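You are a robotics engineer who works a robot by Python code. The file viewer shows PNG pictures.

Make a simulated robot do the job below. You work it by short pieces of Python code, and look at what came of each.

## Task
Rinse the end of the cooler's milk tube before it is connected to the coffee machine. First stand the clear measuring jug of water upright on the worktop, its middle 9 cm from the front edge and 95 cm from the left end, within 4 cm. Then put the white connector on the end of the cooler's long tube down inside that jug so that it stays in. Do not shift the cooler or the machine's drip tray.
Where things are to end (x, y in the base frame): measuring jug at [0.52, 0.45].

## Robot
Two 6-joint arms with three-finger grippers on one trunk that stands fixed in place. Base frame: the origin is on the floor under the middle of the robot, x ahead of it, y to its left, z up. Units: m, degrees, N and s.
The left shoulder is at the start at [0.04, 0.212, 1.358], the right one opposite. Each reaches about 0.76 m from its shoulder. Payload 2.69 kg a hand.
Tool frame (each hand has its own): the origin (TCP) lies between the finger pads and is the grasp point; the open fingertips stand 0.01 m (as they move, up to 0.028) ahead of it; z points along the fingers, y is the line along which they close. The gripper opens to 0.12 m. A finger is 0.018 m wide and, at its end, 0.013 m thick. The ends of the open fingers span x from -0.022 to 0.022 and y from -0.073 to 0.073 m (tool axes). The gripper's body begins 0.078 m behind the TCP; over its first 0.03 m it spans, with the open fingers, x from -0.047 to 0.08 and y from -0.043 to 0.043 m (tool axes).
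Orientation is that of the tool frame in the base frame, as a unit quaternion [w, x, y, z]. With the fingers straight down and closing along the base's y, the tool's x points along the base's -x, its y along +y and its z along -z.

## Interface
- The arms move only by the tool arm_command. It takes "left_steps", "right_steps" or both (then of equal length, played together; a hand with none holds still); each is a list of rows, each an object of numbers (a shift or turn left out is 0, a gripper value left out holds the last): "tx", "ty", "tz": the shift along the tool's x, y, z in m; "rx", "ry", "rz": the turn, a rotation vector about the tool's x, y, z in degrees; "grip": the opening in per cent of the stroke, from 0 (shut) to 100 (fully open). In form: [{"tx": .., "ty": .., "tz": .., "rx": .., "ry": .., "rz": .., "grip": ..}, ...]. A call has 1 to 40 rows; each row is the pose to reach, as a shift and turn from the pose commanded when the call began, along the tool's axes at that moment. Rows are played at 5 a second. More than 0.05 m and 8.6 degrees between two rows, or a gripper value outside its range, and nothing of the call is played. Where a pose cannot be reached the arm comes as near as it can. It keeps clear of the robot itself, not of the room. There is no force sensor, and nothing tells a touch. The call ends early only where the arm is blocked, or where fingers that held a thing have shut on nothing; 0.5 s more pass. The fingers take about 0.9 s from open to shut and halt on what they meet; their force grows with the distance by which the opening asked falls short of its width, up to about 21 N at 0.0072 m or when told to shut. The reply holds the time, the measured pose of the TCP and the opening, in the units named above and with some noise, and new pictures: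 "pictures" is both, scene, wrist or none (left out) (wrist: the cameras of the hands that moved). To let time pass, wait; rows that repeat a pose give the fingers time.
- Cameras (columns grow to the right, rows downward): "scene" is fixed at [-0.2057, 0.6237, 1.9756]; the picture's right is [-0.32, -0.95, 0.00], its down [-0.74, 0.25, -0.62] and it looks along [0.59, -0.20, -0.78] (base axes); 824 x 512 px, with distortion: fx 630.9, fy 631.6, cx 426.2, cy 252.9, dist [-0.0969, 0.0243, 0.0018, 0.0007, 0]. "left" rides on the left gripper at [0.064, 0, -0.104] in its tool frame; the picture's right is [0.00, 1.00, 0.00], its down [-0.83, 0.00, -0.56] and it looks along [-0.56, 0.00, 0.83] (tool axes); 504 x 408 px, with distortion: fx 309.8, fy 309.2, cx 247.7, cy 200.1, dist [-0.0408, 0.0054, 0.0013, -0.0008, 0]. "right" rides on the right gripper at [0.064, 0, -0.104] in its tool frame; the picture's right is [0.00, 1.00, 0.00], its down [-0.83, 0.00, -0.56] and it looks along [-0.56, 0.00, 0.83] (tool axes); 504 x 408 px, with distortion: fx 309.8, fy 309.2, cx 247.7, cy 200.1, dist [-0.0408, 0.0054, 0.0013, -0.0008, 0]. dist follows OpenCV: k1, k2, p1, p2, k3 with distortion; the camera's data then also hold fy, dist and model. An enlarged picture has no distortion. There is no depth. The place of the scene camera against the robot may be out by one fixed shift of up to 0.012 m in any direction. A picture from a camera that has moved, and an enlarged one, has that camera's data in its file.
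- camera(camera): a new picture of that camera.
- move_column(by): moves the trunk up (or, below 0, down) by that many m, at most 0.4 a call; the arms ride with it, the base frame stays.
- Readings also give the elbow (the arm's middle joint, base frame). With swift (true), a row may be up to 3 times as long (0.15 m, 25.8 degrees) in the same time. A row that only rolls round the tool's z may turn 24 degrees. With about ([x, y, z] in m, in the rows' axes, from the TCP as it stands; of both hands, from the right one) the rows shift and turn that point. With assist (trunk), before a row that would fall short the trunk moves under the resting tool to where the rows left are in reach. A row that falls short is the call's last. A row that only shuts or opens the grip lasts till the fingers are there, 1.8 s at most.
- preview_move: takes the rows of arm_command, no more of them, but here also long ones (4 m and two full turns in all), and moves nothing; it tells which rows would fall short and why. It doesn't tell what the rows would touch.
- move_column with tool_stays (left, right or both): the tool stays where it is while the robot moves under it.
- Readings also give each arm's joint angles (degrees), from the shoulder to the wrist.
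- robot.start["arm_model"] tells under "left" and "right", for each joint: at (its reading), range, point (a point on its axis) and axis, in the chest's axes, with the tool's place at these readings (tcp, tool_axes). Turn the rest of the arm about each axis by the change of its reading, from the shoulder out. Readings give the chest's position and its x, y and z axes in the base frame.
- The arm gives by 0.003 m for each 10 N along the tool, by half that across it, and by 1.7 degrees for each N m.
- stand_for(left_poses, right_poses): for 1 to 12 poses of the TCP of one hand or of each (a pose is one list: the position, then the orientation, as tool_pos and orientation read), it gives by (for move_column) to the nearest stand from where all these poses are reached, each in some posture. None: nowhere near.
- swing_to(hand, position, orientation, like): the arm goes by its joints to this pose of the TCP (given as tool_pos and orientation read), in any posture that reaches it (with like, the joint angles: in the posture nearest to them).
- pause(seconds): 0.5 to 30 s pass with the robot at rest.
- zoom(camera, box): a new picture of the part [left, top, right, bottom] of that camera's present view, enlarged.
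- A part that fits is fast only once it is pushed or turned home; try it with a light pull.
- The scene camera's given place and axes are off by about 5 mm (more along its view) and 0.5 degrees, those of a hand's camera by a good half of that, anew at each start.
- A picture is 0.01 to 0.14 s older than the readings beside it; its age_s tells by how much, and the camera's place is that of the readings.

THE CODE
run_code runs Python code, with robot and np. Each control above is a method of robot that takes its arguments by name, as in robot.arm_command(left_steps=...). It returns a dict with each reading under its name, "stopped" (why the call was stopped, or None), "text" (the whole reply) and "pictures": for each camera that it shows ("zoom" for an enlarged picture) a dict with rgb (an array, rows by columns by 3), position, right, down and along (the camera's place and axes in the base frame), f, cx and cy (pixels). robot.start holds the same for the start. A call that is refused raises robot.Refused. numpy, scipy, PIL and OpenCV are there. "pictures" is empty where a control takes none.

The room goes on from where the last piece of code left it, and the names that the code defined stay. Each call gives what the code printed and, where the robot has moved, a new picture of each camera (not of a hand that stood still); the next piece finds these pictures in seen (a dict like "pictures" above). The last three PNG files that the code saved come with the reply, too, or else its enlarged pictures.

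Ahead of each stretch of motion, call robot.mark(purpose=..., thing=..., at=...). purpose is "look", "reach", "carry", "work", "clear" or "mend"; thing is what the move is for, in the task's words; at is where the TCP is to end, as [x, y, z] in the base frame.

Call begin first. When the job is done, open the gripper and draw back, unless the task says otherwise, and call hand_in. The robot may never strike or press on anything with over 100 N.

Request:
begin()

```text
The code runs in /workdir/runs/start0.
clock: 0.0
left_tool_pos: [0.3731, 0.3953, 1.3206]
left_orientation: [0.0, 0.0, 1.0, 0.0]
left_opening: 0.12
left_joint angles: [-16.6, 146.0, 0.0, 88.8, 146.2, -74.3, -0.7]
left_elbow: [0.1373, 0.3749, 1.5836]
right_tool_pos: [0.5534, -0.2119, 1.1376]
right_orientation: [0.0, 0.0, 1.0, 0.0]
right_opening: 0.12
right_joint angles: [69.5, 0.0, 0.0, 45.7, 0.0, -115.2, 0.0]
right_elbow: [0.3247, -0.2114, 1.284]
trunk travel left (down, up): [-0.484, 0.013]
chest position: [0.0012, -0.0002, 1.357]
chest axes: [[1.0, 0.0, -0.0002], [0.0, 1.0, -0.0001], [0.0002, 0.0001, 1.0]]
at 0 s; pictures: scene, right, left
```

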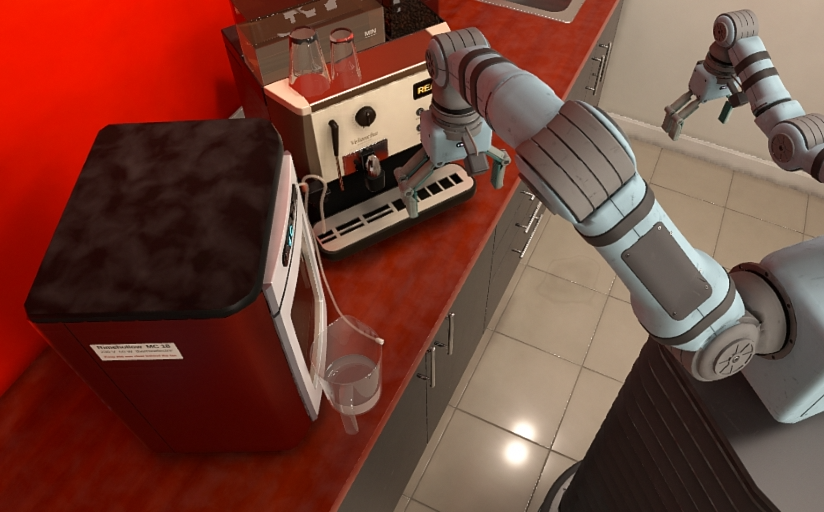

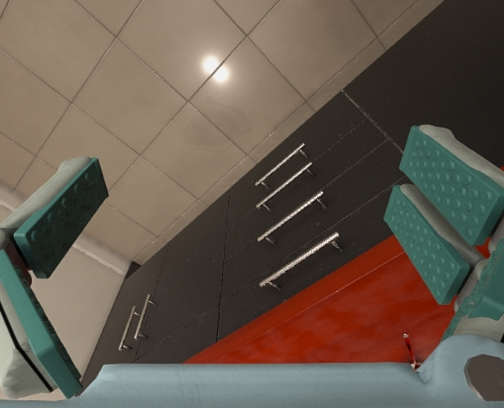

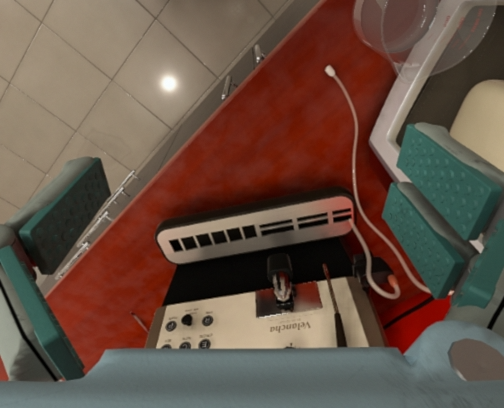

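```python
import cv2, json
from PIL import Image
print(robot.start.keys())
print(robot.start['arm_model'])
for k,v in robot.start['pictures'].items():
    print(k,{a:b for a,b in v.items() if a!='rgb'})
z1=robot.zoom(camera='scene',box=[280,280,440,450])
z2=robot.zoom(camera='scene',box=[250,140,450,360])
z3=robot.zoom(camera='left',box=[300,0,504,170])
print(z1['text'])
for z in (z1,z2,z3): print({a:(b if a!='rgb' else b.shape) for a,b in z['pictures']['zoom'].items()})
```

```text
dict_keys(['stopped', 'text', 'clock', 'left_tool_pos', 'left_orientation', 'left_opening', 'left_joint angles', 'left_elbow', 'right_tool_pos', 'right_orientation', 'right_opening', 'right_joint angles', 'right_elbow', 'trunk travel left (down, up)', 'chest position', 'chest axes', 'pictures', 'arm_model'])
{'left': {'at': [-16.63, 146.01, 0.0, 88.83, 146.19, -74.34, -0.68], 'range': [[-66.0, 170.0], [-23.0, 147.0], [0.0, 0.0], [2.0, 144.0], [-164.0, 164.0], [-115.0, 115.0], [-172.0, 172.0]], 'point': [[0.0397, 0.1472, 0.0001], [0.0397, 0.2119, 0.0001], [0.0606, 0.261, 0.07], [0.1358, 0.3757, 0.2251], [0.2154, 0.3921, 0.2267], [0.3718, 0.394, 0.1829], [0.3719, 0.394, 0.1279]], 'axis': [[0.0, -1.0, -0.0001], [0.9582, 0.0, -0.286], [0.0, 0.0, 0.0], [-0.1599, 0.8292, -0.5356], [-0.9629, -0.0115, 0.2697], [0.0119, -0.9999, -0.0002], [-0.0003, -0.0002, 1.0]], 'slides': [False, False, False, False, False, False, False], 'tcp': [0.3719, 0.394, -0.0375], 'tool_axes': [[-1.0, 0.0001, -0.0003], [0.0001, 1.0, 0.0002], [0.0003, 0.0002, -1.0]]}, 'right': {'at': [69.46, 0.0, 0.0, 45.68, 0.0, -115.17, 0.0], 'range': [[-66.0, 170.0], [-23.0, 147.0], [0.0, 0.0], [2.0, 144.0], [-164.0, 164.0], [-115.0, 115.0], [-172.0, 172.0]], 'point': [[0.0397, -0.1476, 0.0001], [0.0397, -0.2123, 0.0001], [0.1221, -0.2122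, -0.0308], [0.324, -0.2122, -0.0768], [0.4049, -0.2123, -0.0694], [0.552, -0.2123, -0.0003], [0.5519, -0.2123, -0.0553]], 'axis': [[0.0, -1.0, -0.0001], [-0.3507, 0.0001, -0.9365], [0.0, 0.0, 0.0], [0.0, -1.0, -0.0001], [0.9052, -0.0001, 0.425], [0.0, -1.0, -0.0001], [-0.0002, 0.0001, -1.0]], 'slides': [False, False, False, False, False, False, False], 'tcp': [0.5519, -0.2122, -0.2207], 'tool_axes': [[-1.0, 0.0, 0.0002], [0.0, 1.0, 0.0001], [-0.0002, 0.0001, -1.0]]}}
scene {'position': array([-0.2057,  0.6237,  1.9756]), 'right': array([-0.3209, -0.9471,  0.    ]), 'down': array([-0.7416,  0.2513, -0.622 ]), 'along': array([ 0.5891, -0.1996, -0.783 ]), 'f': 630.9, 'cx': 426.2, 'cy': 252.9, 'fy': 631.6, 'dist': array([-0.0969,  0.0243,  0.0018,  0.0007,  0.    ]), 'model': 'radial', 'age_s': 0.108}
right {'position': array([ 0.4879, -0.2116,  1.2395]), 'right': array([-0.0043,  1.    ,  0.0019]), 'down': array([0.8307, 0.0026, 0.5567]), 'along': array([ 0.5567,  0.004 , -0.8307]), 'f': 309.8, 'cx': 247.7, 'cy': 200.1, 'fy': 309.2, 'dist': array([-0.0408,  0.0054,  0.0013, -0.0008,  0.    ]), 'model': 'radial', 'age_s': 0.123}
left {'position': array([0.3086, 0.3956, 1.4231]), 'right': array([0.0031, 1.    , 0.0016]), 'down': array([ 0.8311, -0.0035,  0.556 ]), 'along': array([ 5.560e-01, -4.000e-04, -8.311e-01]), 'f': 309.8, 'cx': 247.7, 'cy': 200.1, 'fy': 309.2, 'dist': array([-0.0408,  0.0054,  0.0013, -0.0008,  0.    ]), 'model': 'radial', 'age_s': 0.115}
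2.96 times; it has an f, cx and cy of its own
{'position': array([-0.2057,  0.6237,  1.9756]), 'right': array([-0.3209, -0.9471,  0.    ]), 'down': array([-0.7416,  0.2513, -0.622 ]), 'along': array([ 0.5891, -0.1996, -0.783 ]), 'f': 1869.7, 'cx': 611.1, 'cy': -80.2, 'age_s': 0.108, 'rgb': (511, 824, 3)}
{'position': array([-0.2057,  0.6237,  1.9756]), 'right': array([-0.3209, -0.9471,  0.    ]), 'down': array([-0.7416,  0.2513, -0.622 ]), 'along': array([ 0.5891, -0.1996, -0.783 ]), 'f': 1451.2, 'cx': 589.6, 'cy': 262.6, 'age_s': 0.108, 'rgb': (511, 824, 3)}
{'position': array([0.3086, 0.3956, 1.4231]), 'right': array([0.0031, 1.    , 0.0016]), 'down': array([ 0.8311, -0.0035,  0.556 ]), 'along': array([ 5.560e-01, -4.000e-04, -8.311e-01]), 'f': 702.2, 'cx': -109.4, 'cy': 476.7, 'age_s': 0.115, 'rgb': (408, 504, 3)}
at 0 s; pictures: 002_zoom.png, 003_zoom.png, 004_zoom.png
```

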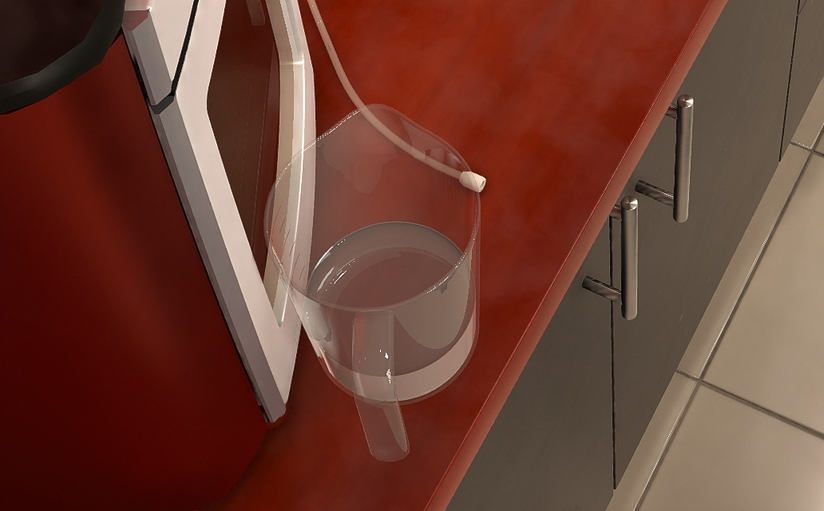

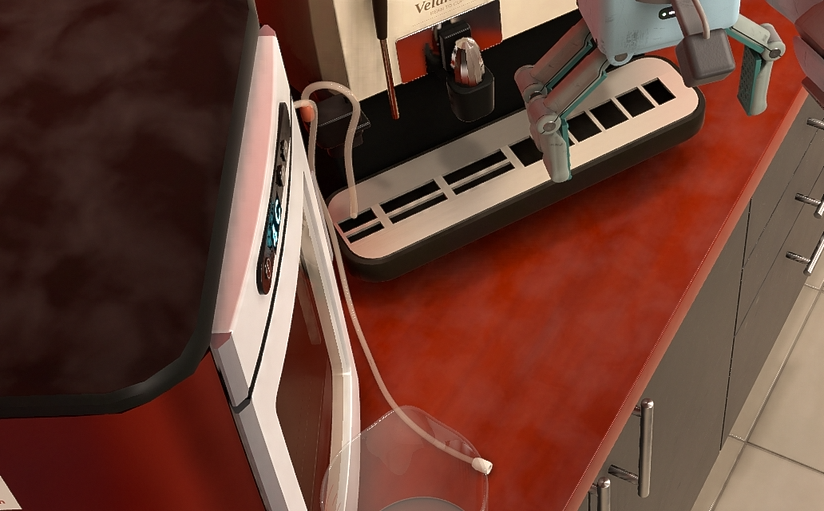

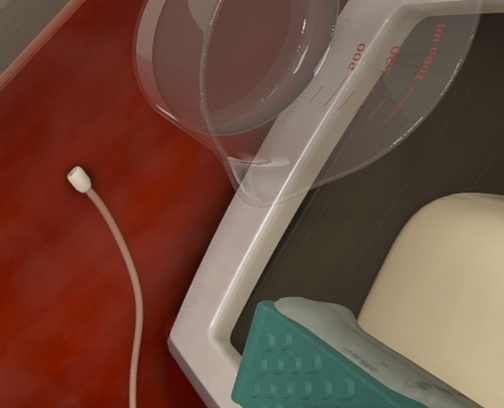

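```python
def ray(p,u,v):
    if 'dist' in p and p.get('dist') is not None:
        K=np.array([[p['f'],0,p['cx']],[0,p.get('fy',p['f']),p['cy']],[0,0,1]])
        x,y=cv2.undistortPoints(np.array([[[u,v]]],float),K,np.array(p['dist'],float))[0,0]
    else:
        x=(u-p['cx'])/p['f']; y=(v-p['cy'])/p['f']
    d=np.array(p['right'])*x+np.array(p['down'])*y+np.array(p['along'])
    return np.array(p['position'],float), d/np.linalg.norm(d)
def onz(p,u,v,z):
    o,d=ray(p,u,v); return o+d*(z-o[2])/d[2]
def tri(*rs):
    A=np.zeros((3,3));b=np.zeros(3)
    for o,d in rs:
        M=np.eye(3)-np.outer(d,d);A+=M;b+=M@o
    X=np.linalg.solve(A,b)
    return X,[float(np.linalg.norm(np.cross(X-o,d))) for o,d in rs]
def proj(p,X):
    X=np.atleast_2d(X)-np.array(p['position'])
    c=np.stack([X@p['right'],X@p['down'],X@p['along']],1)
    if 'dist' in p and p.get('dist') is not None:
        K=np.array([[p['f'],0,p['cx']],[0,p.get('fy',p['f']),p['cy']],[0,0,1]])
        return cv2.projectPoints(c,np.zeros(3),np.zeros(3),K,np.array(p['dist'],float))[0][:,0]
    return np.stack([c[:,0]/c[:,2]*p['f']+p['cx'],c[:,1]/c[:,2]*p['f']+p['cy']],1)
np.set_printoptions(precision=4,suppress=True)
Z1=z1['pictures']['zoom'];Z2=z2['pictures']['zoom'];Z3=z3['pictures']['zoom']
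S0=robot.start['pictures']['scene'];L0=robot.start['pictures']['left'];R0=robot.start['pictures']['right']
print('conn',tri(ray(Z1,473,181),ray(Z3,79,179)))
print('spout',tri(ray(Z1,373,104),ray(Z3,252,206)))
za=robot.zoom(camera='scene',box=[300,305,400,440])['pictures']['zoom']
zb=robot.zoom(camera='left',box=[310,180,450,320])['pictures']['zoom']
zc=robot.zoom(camera='scene',box=[280,160,360,270])['pictures']['zoom']
```

```text
conn (array([0.398 , 0.5137, 0.9479]), [0.002515941105387916, 0.0025159411053879027])
spout (array([0.387 , 0.5661, 1.0774]), [0.0001804327090849946, 0.00018043270908476368])
at 0 s; pictures: 005_zoom.png, 006_zoom.png, 007_zoom.png
```

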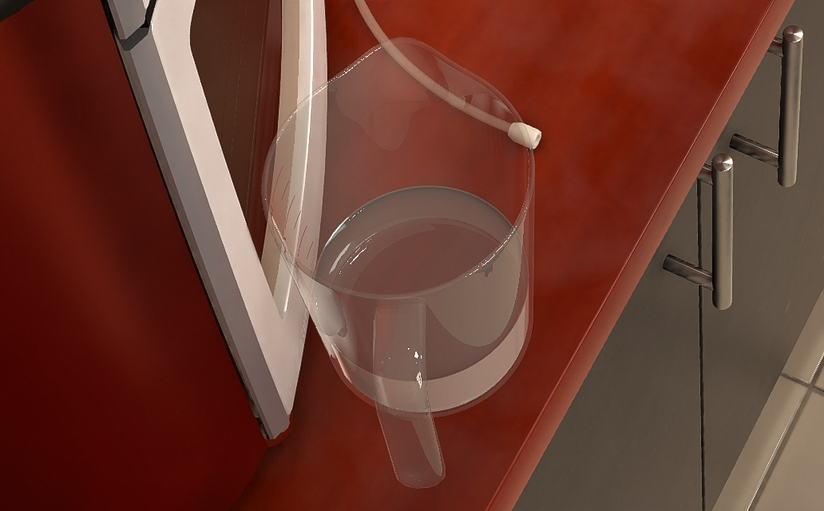

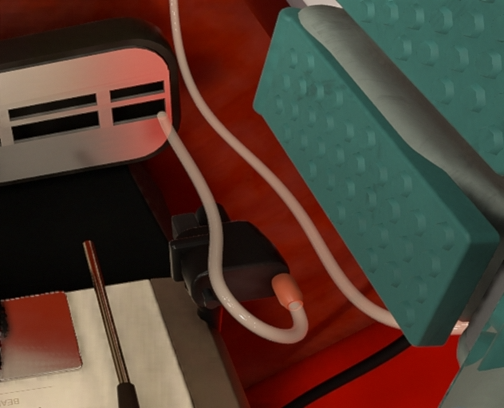

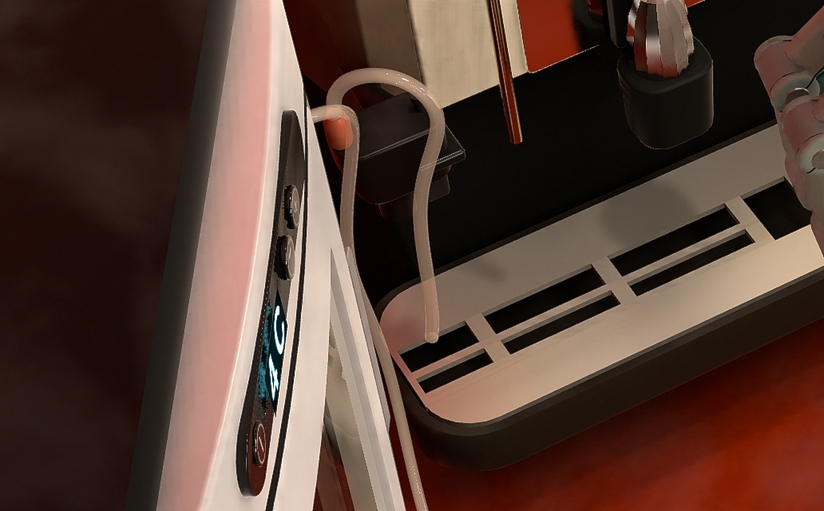

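```python
def topdown(p,z,x0=0.15,x1=0.85,y0=0.15,y1=0.85,s=1200,marks=[]):
    H=int((x1-x0)*s);W=int((y1-y0)*s)
    xs=x1-np.arange(H)/s; ys=y1-np.arange(W)/s
    XX,YY=np.meshgrid(xs,ys,indexing='ij')
    P=np.stack([XX.ravel(),YY.ravel(),np.full(XX.size,z)],1)
    uv=proj(p,P).reshape(H,W,2).astype(np.float32)
    im=cv2.remap(p['rgb'],uv[...,0],uv[...,1],cv2.INTER_CUBIC).copy()
    for x in np.arange(np.ceil(x0*10)/10,x1,0.1):
        r=int((x1-x)*s);cv2.line(im,(0,r),(W,r),(0,255,255),1);cv2.putText(im,'x%.1f'%x,(2,r-2),0,0.4,(0,255,255))
    for y in np.arange(np.ceil(y0*10)/10,y1,0.1):
        c=int((y1-y)*s);cv2.line(im,(c,0),(c,H),(0,255,255),1);cv2.putText(im,'y%.1f'%y,(c+2,12),0,0.4,(0,255,255))
    for m in marks:
        cv2.circle(im,(int((y1-m[1])*s),int((x1-m[0])*s)),int(m[2]*s),(0,255,0),1)
    return im
Image.fromarray(topdown(S0,0.94,marks=[(0.52,0.45,0.05),(0.52,0.45,0.003)])).save('t1.png')
Image.fromarray(topdown(L0,0.94,marks=[(0.52,0.45,0.05),(0.52,0.45,0.003)])).save('t2.png')
```

```text
at 0 s; pictures: t1.png, t2.png
```

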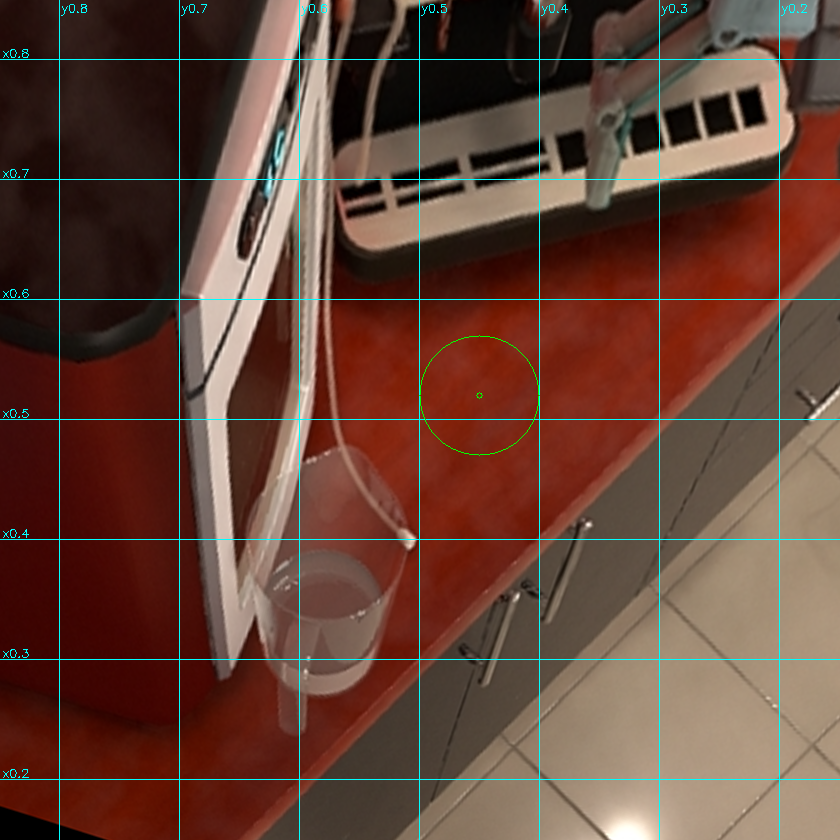

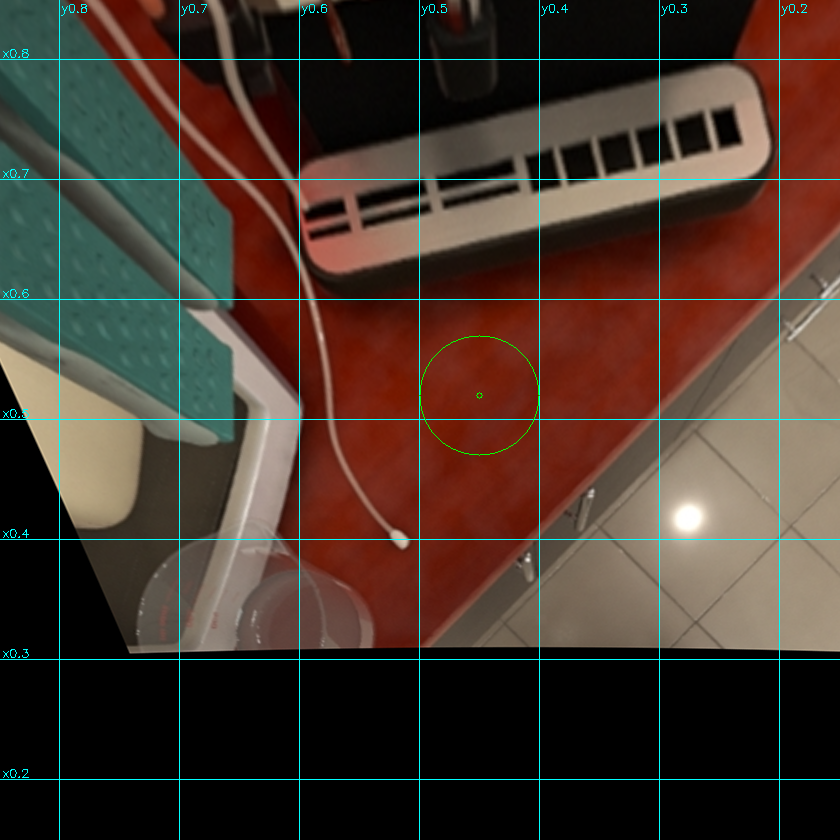

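```python
zd=robot.zoom(camera='scene',box=[305,360,395,440])['pictures']['zoom']
ze=robot.zoom(camera='scene',box=[300,308,395,392])['pictures']['zoom']
zf=robot.zoom(camera='left',box=[345,0,504,100])['pictures']['zoom']
def enh(p,name,sc=1.5,g=0.7):
    im=(255*(p['rgb']/255.)**g).astype(np.uint8)
    im=cv2.resize(im,None,fx=sc,fy=sc,interpolation=cv2.INTER_CUBIC)
    Image.fromarray(im).save(name)
enh(zd,'a.png');enh(ze,'b.png');enh(zf,'c.png',2)
```

```text
at 0 s; pictures: a.png, b.png, c.png
```

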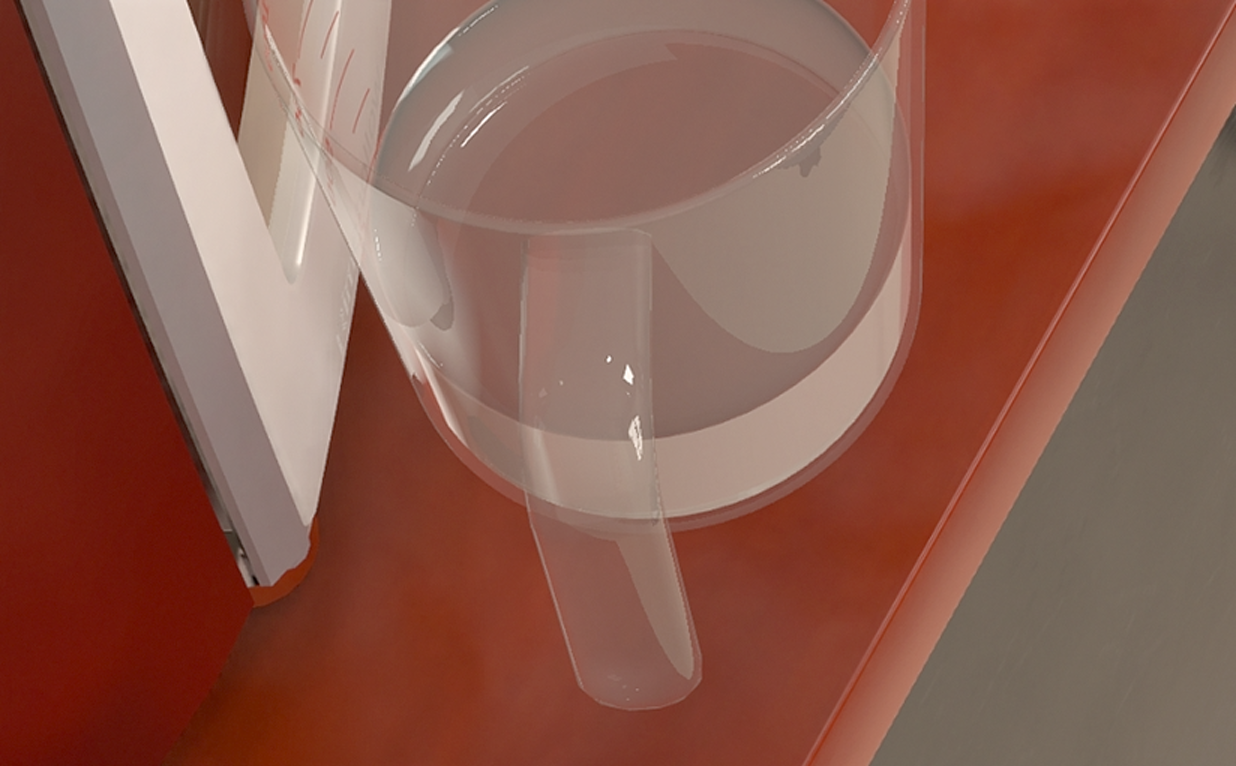

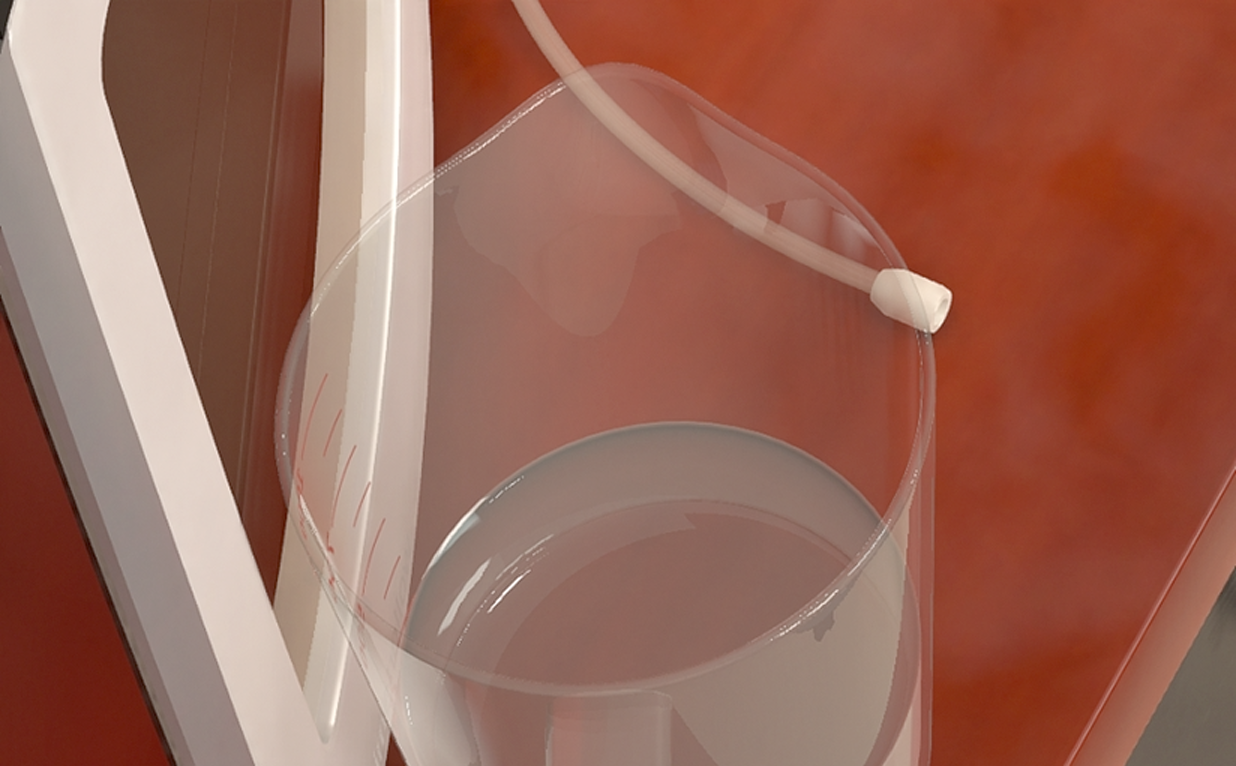

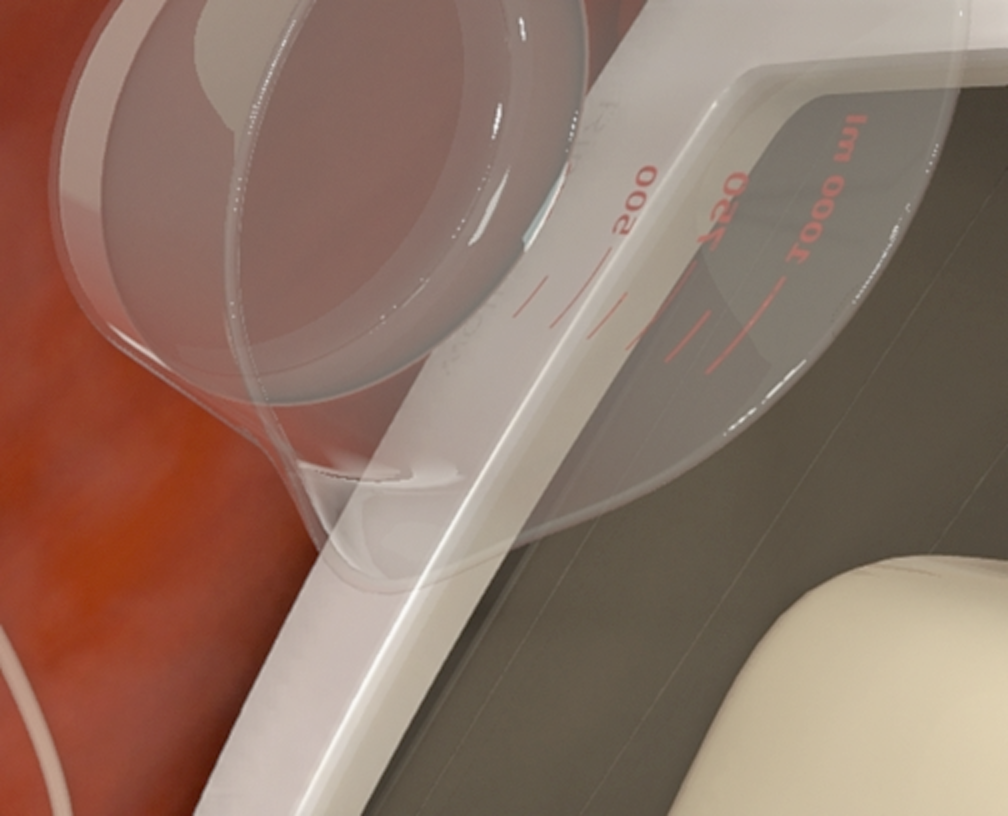

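```python
from scipy.optimize import least_squares
def fitc(obs,x0,fixz=None):
    def res(q):
        r=[]
        z=q[2] if fixz is None else fixz
        for p,sc,pts in obs:
            for u,v in pts:
                X=onz(p,(u+.5)/sc-.5,(v+.5)/sc-.5,z); r.append(np.hypot(X[0]-q[0],X[1]-q[1])-q[3])
        return np.array(r)
    s=least_squares(res,x0); return s.x,np.abs(s.fun).max()
rimS=[(275,420),(295,325),(350,242),(290,520),(335,600),(430,668),(560,697),(700,678),(800,628),(880,545),(925,450),(936,380),(900,255)]
rimL=[(300,0),(252,100),(228,200),(224,300),(970,20),(950,130),(905,235),(810,370),(700,462)]
baseS=[(440,440),(500,495),(580,527),(660,533),(740,517),(820,470),(885,395),(920,310)]
baseL=[(103,0),(68,80),(50,170),(58,250),(85,315)]
watS=[(690,421),(600,434),(520,473),(450,535),(410,610),(780,442),(850,485)]
watL=[(150,0),(110,100),(100,200),(125,300),(200,385),(290,405),(400,370),(500,280),(570,160),(587,60)]
print('rim',fitc([(ze,1.5,rimS),(zf,2,rimL)],[.33,.58,1.08,.055]))
print('base',fitc([(zd,1.5,baseS),(zf,2,baseL)],[.33,.58,.94,.05]))
print('water',fitc([(ze,1.5,watS),(zd,1.5,[(620,440),(720,425),(810,378),(875,305),(500,418)]),(zf,2,watL)],[.33,.58,.97,.05]))
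for z in (1.07,1.08,1.09):
    print(z,fitc([(ze,1.5,rimS)],[.33,.58,z,.055],z),fitc([(zf,2,rimL)],[.33,.58,z,.055],z))
for z in (.92,.93,.94,.95):
    print(z,fitc([(zd,1.5,baseS)],[.33,.58,z,.055],z),fitc([(zf,2,baseL)],[.33,.58,z,.055],z))
for nm,(u,v) in dict(h_top_l=(527,238),h_top_r=(651,232),h_mid_l=(519,400),h_mid_r=(654,400),h_low_l=(580,685),h_low_r=(702,675),h_end=(640,710)).items():
    print(nm,[onz(zd,u/1.5,v/1.5,z) for z in (1.075,1.05,1.0,0.97)])
```

```text
rim (array([0.3193, 0.5846, 1.0751, 0.0583]), np.float64(0.0030168954403477083))
base (array([0.3166, 0.5849, 0.9448, 0.0502]), np.float64(0.0030504237270090745))
water (array([0.3185, 0.5844, 0.9789, 0.0498]), np.float64(0.002055492612270067))
1.07 (array([0.3226, 0.5837, 2.3322, 0.0595]), np.float64(0.0005288312350126417)) (array([0.3225, 0.5876, 1.0611, 0.0577]), np.float64(0.0003222137131832503))
1.08 (array([0.3167, 0.5841, 2.3508, 0.0588]), np.float64(0.0005229919325771965)) (array([0.3221, 0.5822, 1.0776, 0.056 ]), np.float64(0.0003130893044709579))
1.09 (array([0.3109, 0.5845, 1.0918, 0.0582]), np.float64(0.0005171515190422124)) (array([0.3217, 0.5768, 1.0898, 0.0544]), np.float64(0.00030396666666945155))
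0.92 (array([0.3277, 0.5826, 0.92  , 0.0508]), np.float64(0.00041592335144971515)) (array([0.3211, 0.5989, 0.8672, 0.0551]), np.float64(0.00014703100547745762))
0.93 (array([0.3227, 0.583 , 0.946 , 0.0504]), np.float64(0.0004119774544349003)) (array([0.3209, 0.5949, 0.9474, 0.054 ]), np.float64(0.0001441182303338756))
0.94 (array([0.3176, 0.5834, 0.949 , 0.0499]), np.float64(0.00040803864277137725)) (array([0.3206, 0.5908, 0.9315, 0.0529]), np.float64(0.00014119649511014354))
0.95 (array([0.3126, 0.5838, 0.9501, 0.0494]), np.float64(0.00040409708011911183)) (array([0.3204, 0.5868, 0.95  , 0.0518]), np.float64(0.00013829452484619836))
h_top_l [array([0.2647, 0.6072, 1.075 ]), array([0.2778, 0.6067, 1.05  ]), array([0.3039, 0.6058, 1.    ]), array([0.3196, 0.6053, 0.97  ])]
h_top_r [array([0.2592, 0.5874, 1.075 ]), array([0.2721, 0.5864, 1.05  ]), array([0.2979, 0.5843, 1.    ]), array([0.3134, 0.5831, 0.97  ])]
h_mid_l [array([0.2369, 0.6154, 1.075 ]), array([0.2492, 0.6151, 1.05  ]), array([0.2738, 0.6147, 1.    ]), array([0.2885, 0.6144, 0.97  ])]
h_mid_r [array([0.2299, 0.5945, 1.075 ]), array([0.242 , 0.5937, 1.05  ]), array([0.2661, 0.5921, 1.    ]), array([0.2806, 0.5911, 0.97  ])]
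h_low_l [array([0.1866, 0.6178, 1.075 ]), array([0.1975, 0.6177, 1.05  ]), array([0.2193, 0.6173, 1.    ]), array([0.2323, 0.6171, 0.97  ])]
h_low_r [array([0.182 , 0.5991, 1.075 ]), array([0.1928, 0.5984, 1.05  ]), array([0.2143, 0.5971, 1.    ]), array([0.2272, 0.5962, 0.97  ])]
h_end [array([0.1796, 0.6099, 1.075 ]), array([0.1903, 0.6095, 1.05  ]), array([0.2117, 0.6087, 1.    ]), array([0.2245, 0.6082, 0.97  ])]
at 0 s; pictures: none, as the robot has not moved
```

```python
zg=robot.zoom(camera='left',box=[300,50,480,320])['pictures']['zoom']
zh=robot.zoom(camera='scene',box=[230,110,400,440])['pictures']['zoom']
zi=robot.zoom(camera='scene',box=[380,20,530,230])['pictures']['zoom']
enh(zg,'a.png',2);enh(zh,'b.png',1.8);enh(zi,'c.png',1.5)
```

```text
at 0 s; pictures: a.png, b.png, c.png
```

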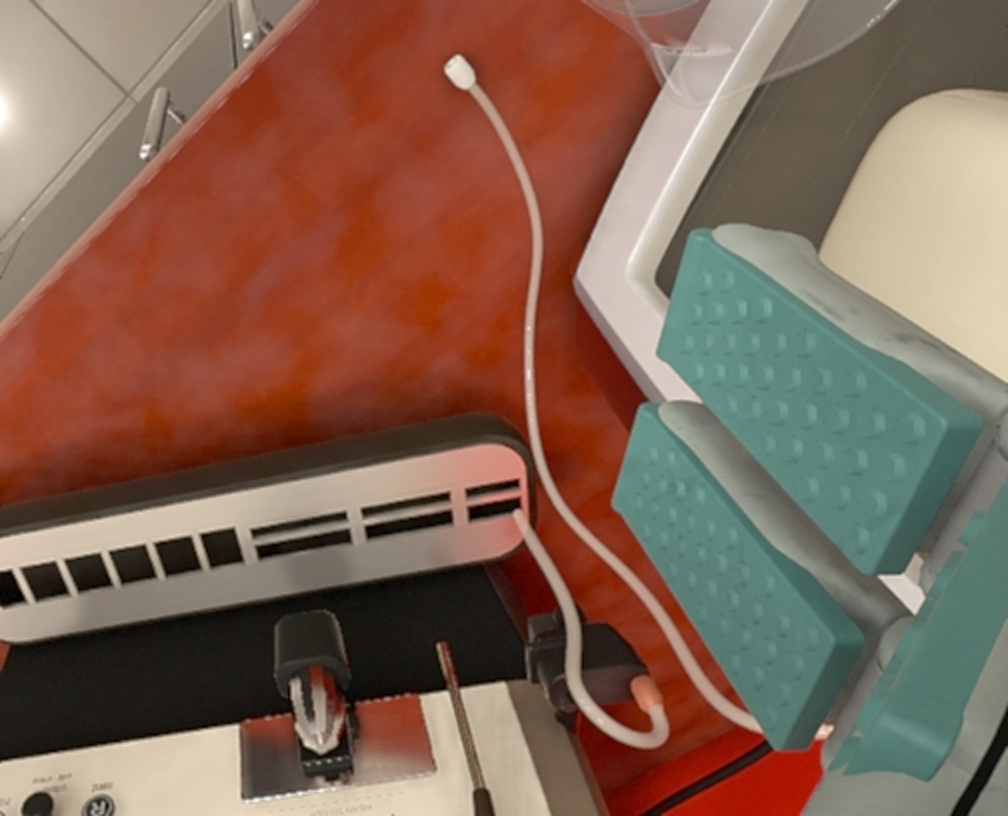

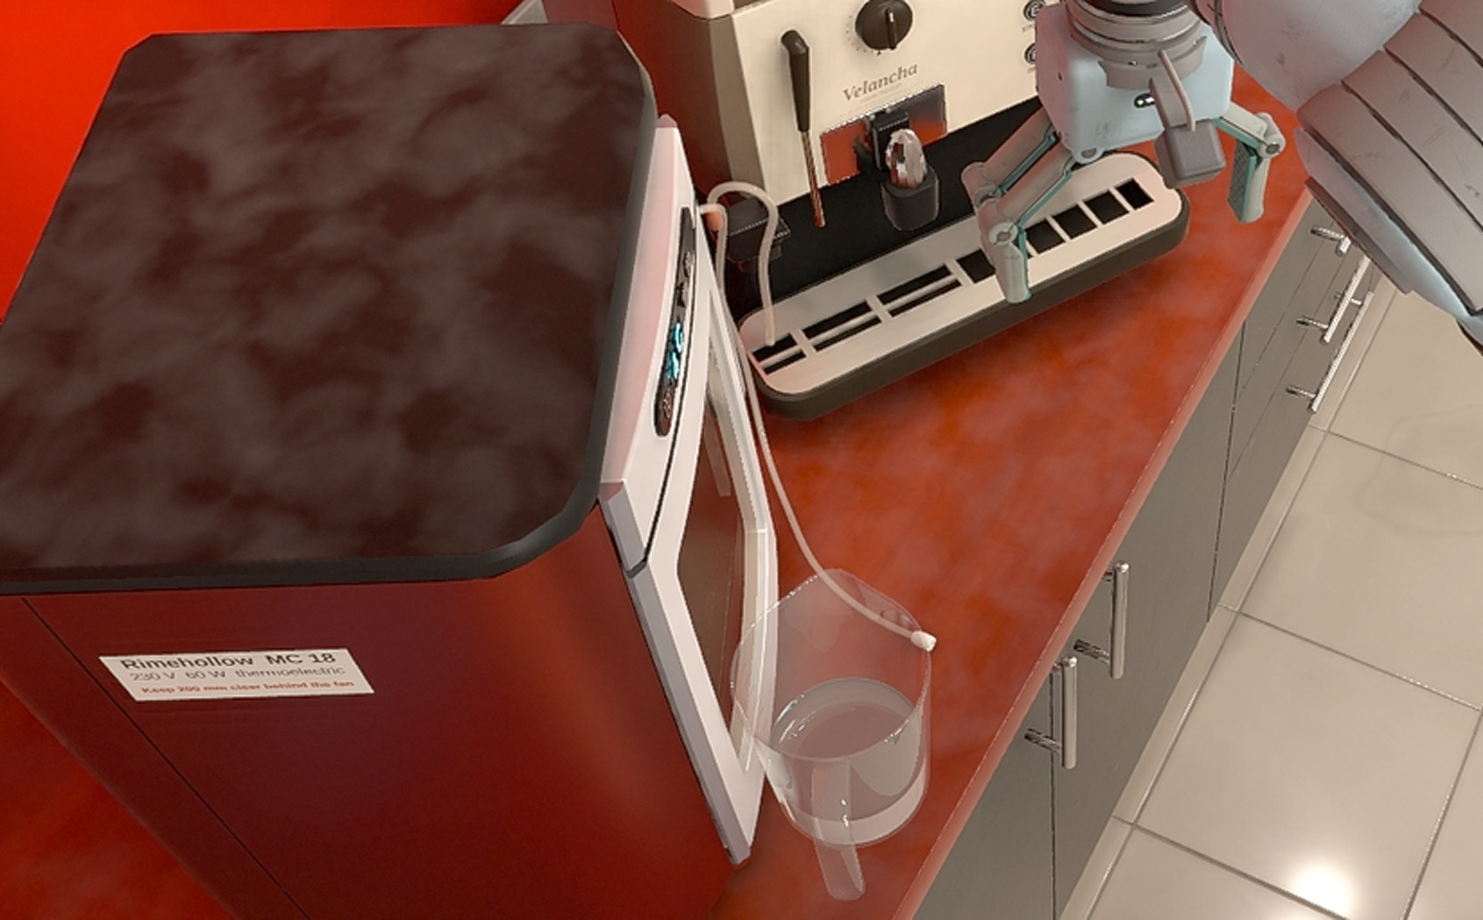

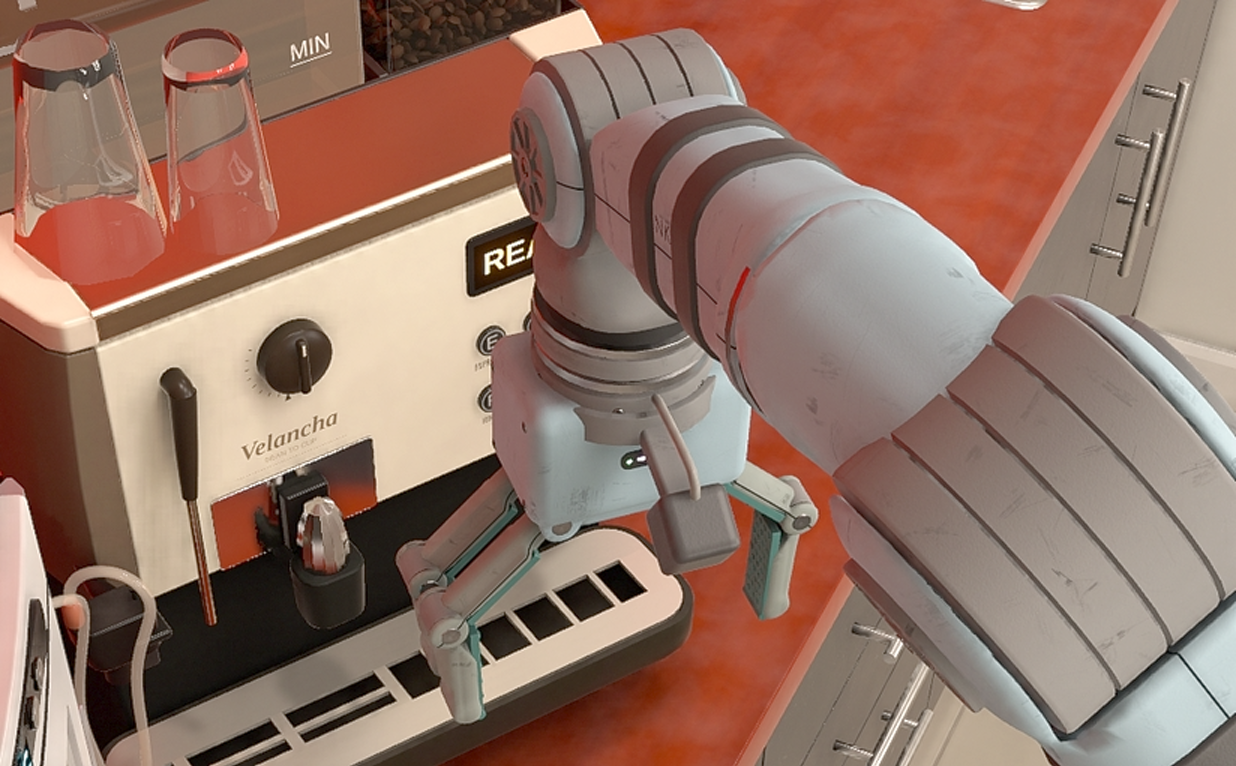

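```python
from scipy.interpolate import splprep,splev
def spl(pts,n=400):
    t,_=splprep(np.array(pts,float).T,s=0,k=min(3,len(pts)-1));return np.array(splev(np.linspace(0,1,n),t)).T
tL=np.array([(460,72),(473,89),(500,125),(525,180),(538,245),(532,305),(529,370),(534,440),(556,500),(600,550),(645,595),(680,650),(710,695),(750,722),(822,731)])/2
tS=spl([(924,641),(911,634),(870,613),(830,582),(803,545),(780,490),(760,430),(748,375),(730,320),(720,270),(723,228),(716,208),(702,209)])/1.8
rS=[ray(zh,*q) for q in tS]
prev=None;Ltot=0
for q in tL:
    r=ray(zg,*q)
    c=[tri(r,s) for s in rS]
    e=np.array([a[1][0] if a[0][2]>0.92 else 1 for a in c]);i=e.argmin()
    print(q,c[i][0],round(e[i],4),i,onz(zg,*q,0.945))
print('cooler bottom corners',onz(zh,745/1.8,860/1.8,.95),onz(zg,575/2,282/2,.95))
for z in (1.28,1.3,1.32,1.34): print(z,onz(zh,622/1.8,483/1.8,z),onz(zh,676/1.8,125/1.8,z))
print('window corner',tri(ray(zh,762/1.8,530/1.8),ray(zg,637/2,270/2)))
print('wand tip',tri(ray(zh,820/1.8,225/1.8),ray(zg,443/2,645/2)))
print('short tube tip',tri(ray(zh,771/1.8,343/1.8),ray(zg,518/2,513/2)))
print('tray slot',tri(ray(zh,797/1.8,347/1.8),ray(zg,459/2,505/2)),tri(ray(zh,880/1.8,309/1.8),ray(zg,357/2,524/2)))
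```

```text
[230.  36.] [0.4   0.516 0.948] 0.0002 7 [0.4004 0.5166 0.945 ]
[236.5  44.5] [0.4076 0.5231 0.9487] 0.0001 18 [0.4084 0.5242 0.945 ]
[250.   62.5] [0.4246 0.5391 0.95  ] 0.0001 43 [0.4259 0.5407 0.945 ]
[262.5  90. ] [0.4526 0.5571 0.9492] 0.0002 76 [0.454  0.5587 0.945 ]
[269.  122.5] [0.4872 0.57   0.9513] 0.0002 112 [0.4898 0.5725 0.945 ]
[266.  152.5] [0.5238 0.5746 0.9491] 0.0002 144 [0.5255 0.576  0.945 ]
[264.5 185. ] [0.5608 0.5773 0.9578] 0.0002 181 [0.5675 0.5822 0.945 ]
[267. 220.] [0.5924 0.5786 0.9838] 0.0001 224 [0.6173 0.5947 0.945 ]
[278. 250.] [0.6007 0.5784 1.0307] 0.0001 263 [0.6643 0.6182 0.945 ]
[300. 275.] [0.5925 0.5818 1.0826] 0.0001 294 [0.7069 0.657  0.945 ]
[322.5 297.5] [0.5822 0.584  1.1257] 0.0 318 [0.7483 0.6985 0.945 ]
[340. 325.] [0.5767 0.5816 1.1639] 0.0001 345 [0.8033 0.7387 0.945 ]
[355.  347.5] [0.568  0.5771 1.1947] 0.0002 365 [0.8522 0.7756 0.945 ]
[375. 361.] [0.5554 0.5764 1.2178] 0.0 374 [0.8837 0.8167 0.945 ]
[411.  365.5] [0.5305 0.578  1.2424] 0.0002 374 [0.8947 0.8778 0.945 ]
cooler bottom corners [0.2787 0.6615 0.95  ] [0.5094 0.5954 0.95  ]
1.28 [0.335  0.6643 1.28  ] [0.582  0.5892 1.28  ]
1.3 [0.3195 0.6632 1.3   ] [0.5594 0.5902 1.3   ]
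1.32 [0.3039 0.662  1.32  ] [0.5367 0.5912 1.32  ]
1.34 [0.2884 0.6608 1.34  ] [0.5141 0.5922 1.34  ]
window corner (array([0.4771, 0.5982, 1.0098]), [0.0008628748832649384, 0.0008628748832647113])
wand tip (array([0.6377, 0.5062, 1.1078]), [0.004801119900996534, 0.004801119900996803])
short tube tip (array([0.6058, 0.5568, 1.0397]), [0.002749405606462832, 0.002749405606462844])
tray slot (array([0.6281, 0.5369, 1.0027]), [0.002761186327860579, 0.0027611863278606667]) (array([0.6215, 0.4736, 1.0288]), [0.0028283050077127525, 0.0028283050077129407])
at 0 s; pictures: none, as the robot has not moved
```

```python
from scipy.spatial.transform import Rotation as Ro, RotationSpline
from scipy.interpolate import CubicSpline, PchipInterpolator
AM=robot.start['arm_model']['left']
def fk(q,chest=np.array([0.0012,-0.0002,1.357])):
    R=np.eye(3);t=np.zeros(3);pts=[]
    for i in range(7):
        p=np.array(AM['point'][i]);a=np.array(AM['axis'][i]);pts.append(R@p+t+chest)
        if np.linalg.norm(a)<.5: continue
        Ri=Ro.from_rotvec(a/np.linalg.norm(a)*np.radians(q[i]-AM['at'][i])).as_matrix()
        t=R@(p-Ri@p)+t;R=R@Ri
    return R@np.array(AM['tcp'])+t+chest,R@np.array(AM['tool_axes']).T,np.array(pts)
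IDX=[0,1,3,4,5,6]
def ik(p,R,q0,cz=1.357,lim=True):
    lo=np.array([AM['range'][i][0] for i in IDX]);hi=np.array([AM['range'][i][1] for i in IDX])
    if not lim: lo=lo-200;hi=hi+200
    def full(x):
        q=np.zeros(7);q[IDX]=x;return q
    def res(x):
        pp,RR,_=fk(full(x),np.array([0.0012,-0.0002,cz]));return np.r_[(pp-p)*5,Ro.from_matrix(RR@R.T).as_rotvec()]
    s=least_squares(res,np.clip(np.array(q0)[IDX],lo+.01,hi-.01),bounds=(lo,hi));return full(s.x),np.linalg.norm(s.fun)
RD=np.diag([-1.,1,-1])
def ori(yaw,pitch,roll=0):
    # pitch: fingers swung from straight down towards heading yaw
    return Ro.from_euler('z',yaw,degrees=True).as_matrix()@Ro.from_euler('x',roll,degrees=True).as_matrix()@Ro.from_euler('y',-pitch,degrees=True).as_matrix()@RD
def q2R(q): return Ro.from_quat([q[1],q[2],q[3],q[0]]).as_matrix()
def R2q(R): x=Ro.from_matrix(R).as_quat();return [x[3],x[0],x[1],x[2]]
CUR=dict(p=np.array(robot.start['left_tool_pos']),R=q2R(robot.start['left_orientation']),g=100.,q=robot.start['left_joint angles'])
def path(wps,v=0.03,w=6.0,start=None,n=None):
    st=start or (CUR['p'],CUR['R'],CUR['g'])
    W=[st]+list(wps)
    P=np.array([a[0] for a in W],float);Rs=Ro.from_matrix(np.array([a[1] for a in W]));G=[a[2] for a in W]
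    d=[max(np.linalg.norm(P[i+1]-P[i])/v,np.degrees((Rs[i].inv()*Rs[i+1]).magnitude())/w,1e-3) for i in range(len(W)-1)]
    s=np.r_[0,np.cumsum(d)]
    n=n or int(np.ceil(s[-1]*1.3))+1
    tt=(np.arange(n*20)+.5)/(n*20);vel=np.clip(np.minimum(tt,1-tt)/0.23,0,1);u=(np.cumsum(vel)/vel.sum())[19::20]*s[-1]
    rv=(Rs[0].inv()*Rs).as_rotvec()
    pp=PchipInterpolator(s,P)(u);rr=(Rs[0]*Ro.from_rotvec(PchipInterpolator(s,rv)(u))).as_matrix();gg=np.interp(u,s,G)
    return list(zip(pp,rr,gg))
def rows(tr):
    out=[]
    for p,R,g in tr:
        t=CUR['R'].T@(p-CUR['p']);r=np.degrees(Ro.from_matrix(CUR['R'].T@R).as_rotvec())
        out.append(dict(tx=float(t[0]),ty=float(t[1]),tz=float(t[2]),rx=float(r[0]),ry=float(r[1]),rz=float(r[2]),grip=float(np.clip(g,0,100))))
    return out
def go(tr,pictures='none'):
    kw={} if pictures=='none' else dict(pictures=pictures)
    r=robot.arm_command(left_steps=rows(tr),**kw)
    CUR.update(p=np.array(tr[-1][0]),R=tr[-1][1],g=tr[-1][2],q=r['left_joint angles'])
    print('stopped',r['stopped'],'pos',r['left_tool_pos'],'err',np.array(r['left_tool_pos'])-CUR['p'],'rot err',np.degrees(Ro.from_matrix(q2R(r['left_orientation'])@CUR['R'].T).as_rotvec()),'open',r['left_opening'],'q',r['left_joint angles'],'chest',r['chest position'])
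    return r
def show(tr,q=None,cz=1.357,every=2):
    q=CUR['q'] if q is None else q
    for i,(p,R,g) in enumerate(tr):
        q,e=ik(p,R,q,cz)
        if i%every==0 or i==len(tr)-1:
            pts=fk(q,np.array([0,0,cz]))[2];print(i,p.round(3),q.round(0),'e%.3f'%e,'elb',pts[3].round(2),'wr',pts[5].round(2))
    return q
JC=np.array([0.320,0.585]);hd=np.radians(166);hv=np.array([np.cos(hd),np.sin(hd)])
Rg=ori(-14,55);pg=np.r_[JC+0.099*hv,1.03];pre=pg-0.06*Rg[:,2]
tr=path([((0.22,0.52,1.18),ori(-2,35),70),(pre,Rg,55)])
q=show(tr)
print(robot.preview_move(left_steps=rows(tr))['text'])
JT=np.array([0.515,0.443])
for yaw in (10,26,45):
    h2=np.radians(180+yaw);pt=np.r_[JT+0.099*np.array([np.cos(h2),np.sin(h2)]),1.03]
    print(yaw);show(path([(pt,ori(yaw,55),0)],start=(pg,Rg,0)),q,every=3)
for a in [(805,766),(1236,5),(870,766),(1236,100)]: print(onz(zd,a[0]/1.5,a[1]/1.5,.942),onz(zd,a[0]/1.5,a[1]/1.5,.91))
```

```text
0 [0.37  0.397 1.319] [-16. 145.   0.  90. 145. -74.  -0.] e0.000 elb [0.13 0.38 1.58] wr [0.37 0.4  1.54]
2 [0.35  0.408 1.306] [ -7. 136.   0.  99. 135. -72.   6.] e0.000 elb [0.09 0.41 1.56] wr [0.33 0.41 1.53]
4 [0.312 0.432 1.28 ] [ 19. 104.   0. 112. 106. -91.  22.] e0.000 elb [0.04 0.5  1.44] wr [0.27 0.43 1.5 ]
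6 [0.275 0.46  1.249] [  29.   90.    0.  112.   95. -109.   22.] e0.256 elb [0.06 0.51 1.37] wr [0.27 0.44 1.48]
8 [0.244 0.489 1.215] [  23.   90.    0.  105.   92. -107.   15.] e0.517 elb [0.07 0.51 1.37] wr [0.28 0.47 1.46]
10 [0.22 0.52 1.18] [  10.   90.    0.   56.  109. -100.  -39.] e0.706 elb [0.07 0.51 1.36] wr [0.25 0.66 1.39]
12 [0.201 0.553 1.143] [-33.  84.   0.  19. 164. -98. -93.] e0.603 elb [0.05 0.5  1.32] wr [0.08 0.74 1.27]
14 [0.186 0.587 1.103] [ -10.   74.    0.    2.  148. -103. -108.] e0.391 elb [0.05 0.49 1.27] wr [0.02 0.72 1.21]
16 [0.178 0.612 1.074] [ -15.   70.    0.    2.  155. -100. -115.] e0.223 elb [0.04 0.49 1.25] wr [0.   0.71 1.18]
18 [0.176 0.621 1.064] [ -15.   69.    0.    2.  157.  -99. -117.] e0.165 elb [0.04 0.49 1.25] wr [-0.    0.71  1.17]
left hand would fall short: row 6, 7, 8, 9, 10, 11, 12, 13, 14, 15, 16, 17, 18, 19 (row 6: the arm can't take that pose from this posture; short by 0.023 m and 3.0 degrees; the last pose is in reach with the trunk moved by -0.4 m; with assist the robot looks for a place from which the rows are in reach)
10
0 [0.227 0.606 1.03 ] [   1.   65.    0.    2.  142.  -92. -116.] e0.176 elb [0.07 0.48 1.24] wr [0.05 0.7  1.13]
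3 [0.272 0.563 1.03 ] [  11.   62.    0.    2.  134.  -89. -113.] e0.348 elb [0.09 0.47 1.23] wr [0.1  0.68 1.11]
6 [0.33  0.508 1.03 ] [  23.   56.    0.    2.  126.  -84. -108.] e0.544 elb [0.13 0.45 1.22] wr [0.17 0.65 1.09]
9 [0.388 0.453 1.03 ] [  33.   48.    0.    2.  120.  -75. -104.] e0.703 elb [0.17 0.43 1.21] wr [0.24 0.61 1.06]
12 [0.418 0.426 1.03 ] [  37.   44.    0.    2.  117.  -69. -102.] e0.767 elb [0.19 0.42 1.21] wr [0.28 0.58 1.06]
26
0 [0.227 0.606 1.03 ] [   1.   65.    0.    2.  142.  -92. -116.] e0.177 elb [0.07 0.48 1.24] wr [0.05 0.7  1.13]
3 [0.269 0.563 1.03 ] [  10.   62.    0.    2.  137.  -89. -112.] e0.379 elb [0.09 0.47 1.22] wr [0.09 0.68 1.11]
6 [0.325 0.504 1.03 ] [  20.   55.    0.    2.  132.  -82. -108.] e0.627 elb [0.12 0.45 1.21] wr [0.15 0.65 1.07]
9 [0.381 0.446 1.03 ] [  28.   45.    0.    2.  132.  -72. -108.] e0.838 elb [0.16 0.42 1.19] wr [0.22 0.59 1.03]
12 [0.423 0.403 1.03 ] [  27.   28.    0.    2.  164.  -60. -138.] e0.950 elb [0.18 0.35 1.14] wr [0.26 0.47 0.94]
13 [0.426 0.4   1.03 ] [  27.   28.    0.    2.  164.  -59. -139.] e0.955 elb [0.18 0.35 1.14] wr [0.26 0.46 0.94]
45
0 [0.226 0.606 1.03 ] [   1.   65.    0.    2.  142.  -92. -116.] e0.177 elb [0.07 0.48 1.24] wr [0.05 0.7  1.13]
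3 [0.263 0.568 1.03 ] [   8.   62.    0.    2.  139.  -89. -112.] e0.380 elb [0.09 0.47 1.22] wr [0.08 0.68 1.11]
6 [0.317 0.51  1.03 ] [  17.   55.    0.    2.  137.  -81. -108.] e0.664 elb [0.12 0.45 1.2 ] wr [0.14 0.65 1.07]
9 [0.37  0.453 1.03 ] [  22.   43.    0.    2.  147.  -70. -115.] e0.910 elb [0.15 0.41 1.17] wr [0.19 0.57 1.  ]
12 [0.423 0.396 1.03 ] [  30.   27.    0.    2.  164.  -51. -134.] e1.064 elb [0.19 0.35 1.14] wr [0.28 0.46 0.95]
15 [0.445 0.373 1.03 ] [  38.   23.    0.    2.  164.  -33. -135.] e1.109 elb [0.23 0.32 1.16] wr [0.35 0.42 0.97]
[0.2168 0.5823 0.942 ] [0.2299 0.581  0.91  ]
[0.3383 0.461  0.942 ] [0.3552 0.456  0.91  ]
[0.213  0.5712 0.942 ] [0.226  0.5696 0.91  ]
[0.3186 0.4674 0.942 ] [0.3349 0.4626 0.91  ]
at 0 s; pictures: scene
```

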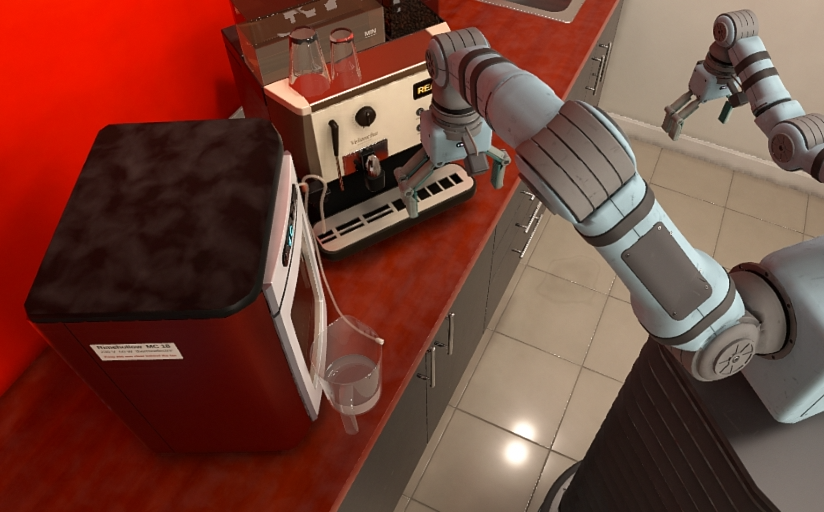

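```python
def wrap(a): return (a+180)%360-180
Q0=np.zeros(7)
_p0,_R0,_pts0=fk(Q0,np.zeros(3));print(_p0,_R0,_pts0)
SH=_pts0[1];EL=_pts0[3]-SH;WR=_pts0[5]-_pts0[3]
def axes_at(q):
    R=np.eye(3);out=[]
    for i in range(7):
        a=np.array(AM['axis'][i]);out.append(R@a)
        if np.linalg.norm(a)<.5: continue
        R=R@Ro.from_rotvec(a/np.linalg.norm(a)*np.radians(q[i]-AM['at'][i])).as_matrix()
    return np.array(out)
AX=axes_at(Q0);print(AX)
```

```text
[ 0.0398  0.212  -0.7523] [[-1.      0.0001  0.0002]
 [ 0.0001  1.      0.0001]
 [-0.0002  0.0001 -1.    ]] [[ 0.0397  0.1472  0.0001]
 [ 0.0397  0.2119  0.0001]
 [ 0.0398  0.212  -0.0878]
 [ 0.0675  0.212  -0.293 ]
 [ 0.0397  0.212  -0.3694]
 [ 0.0398  0.212  -0.5319]
 [ 0.0399  0.212  -0.5869]]
[[ 0.     -1.     -0.0001]
 [ 1.     -0.      0.0002]
 [ 0.      0.      0.    ]
 [-0.0001 -1.     -0.0001]
 [-0.0001 -0.0001  1.    ]
 [ 0.     -1.     -0.0001]
 [-0.0002 -0.0001  1.    ]]
at 0 s; pictures: none, as the robot has not moved
```

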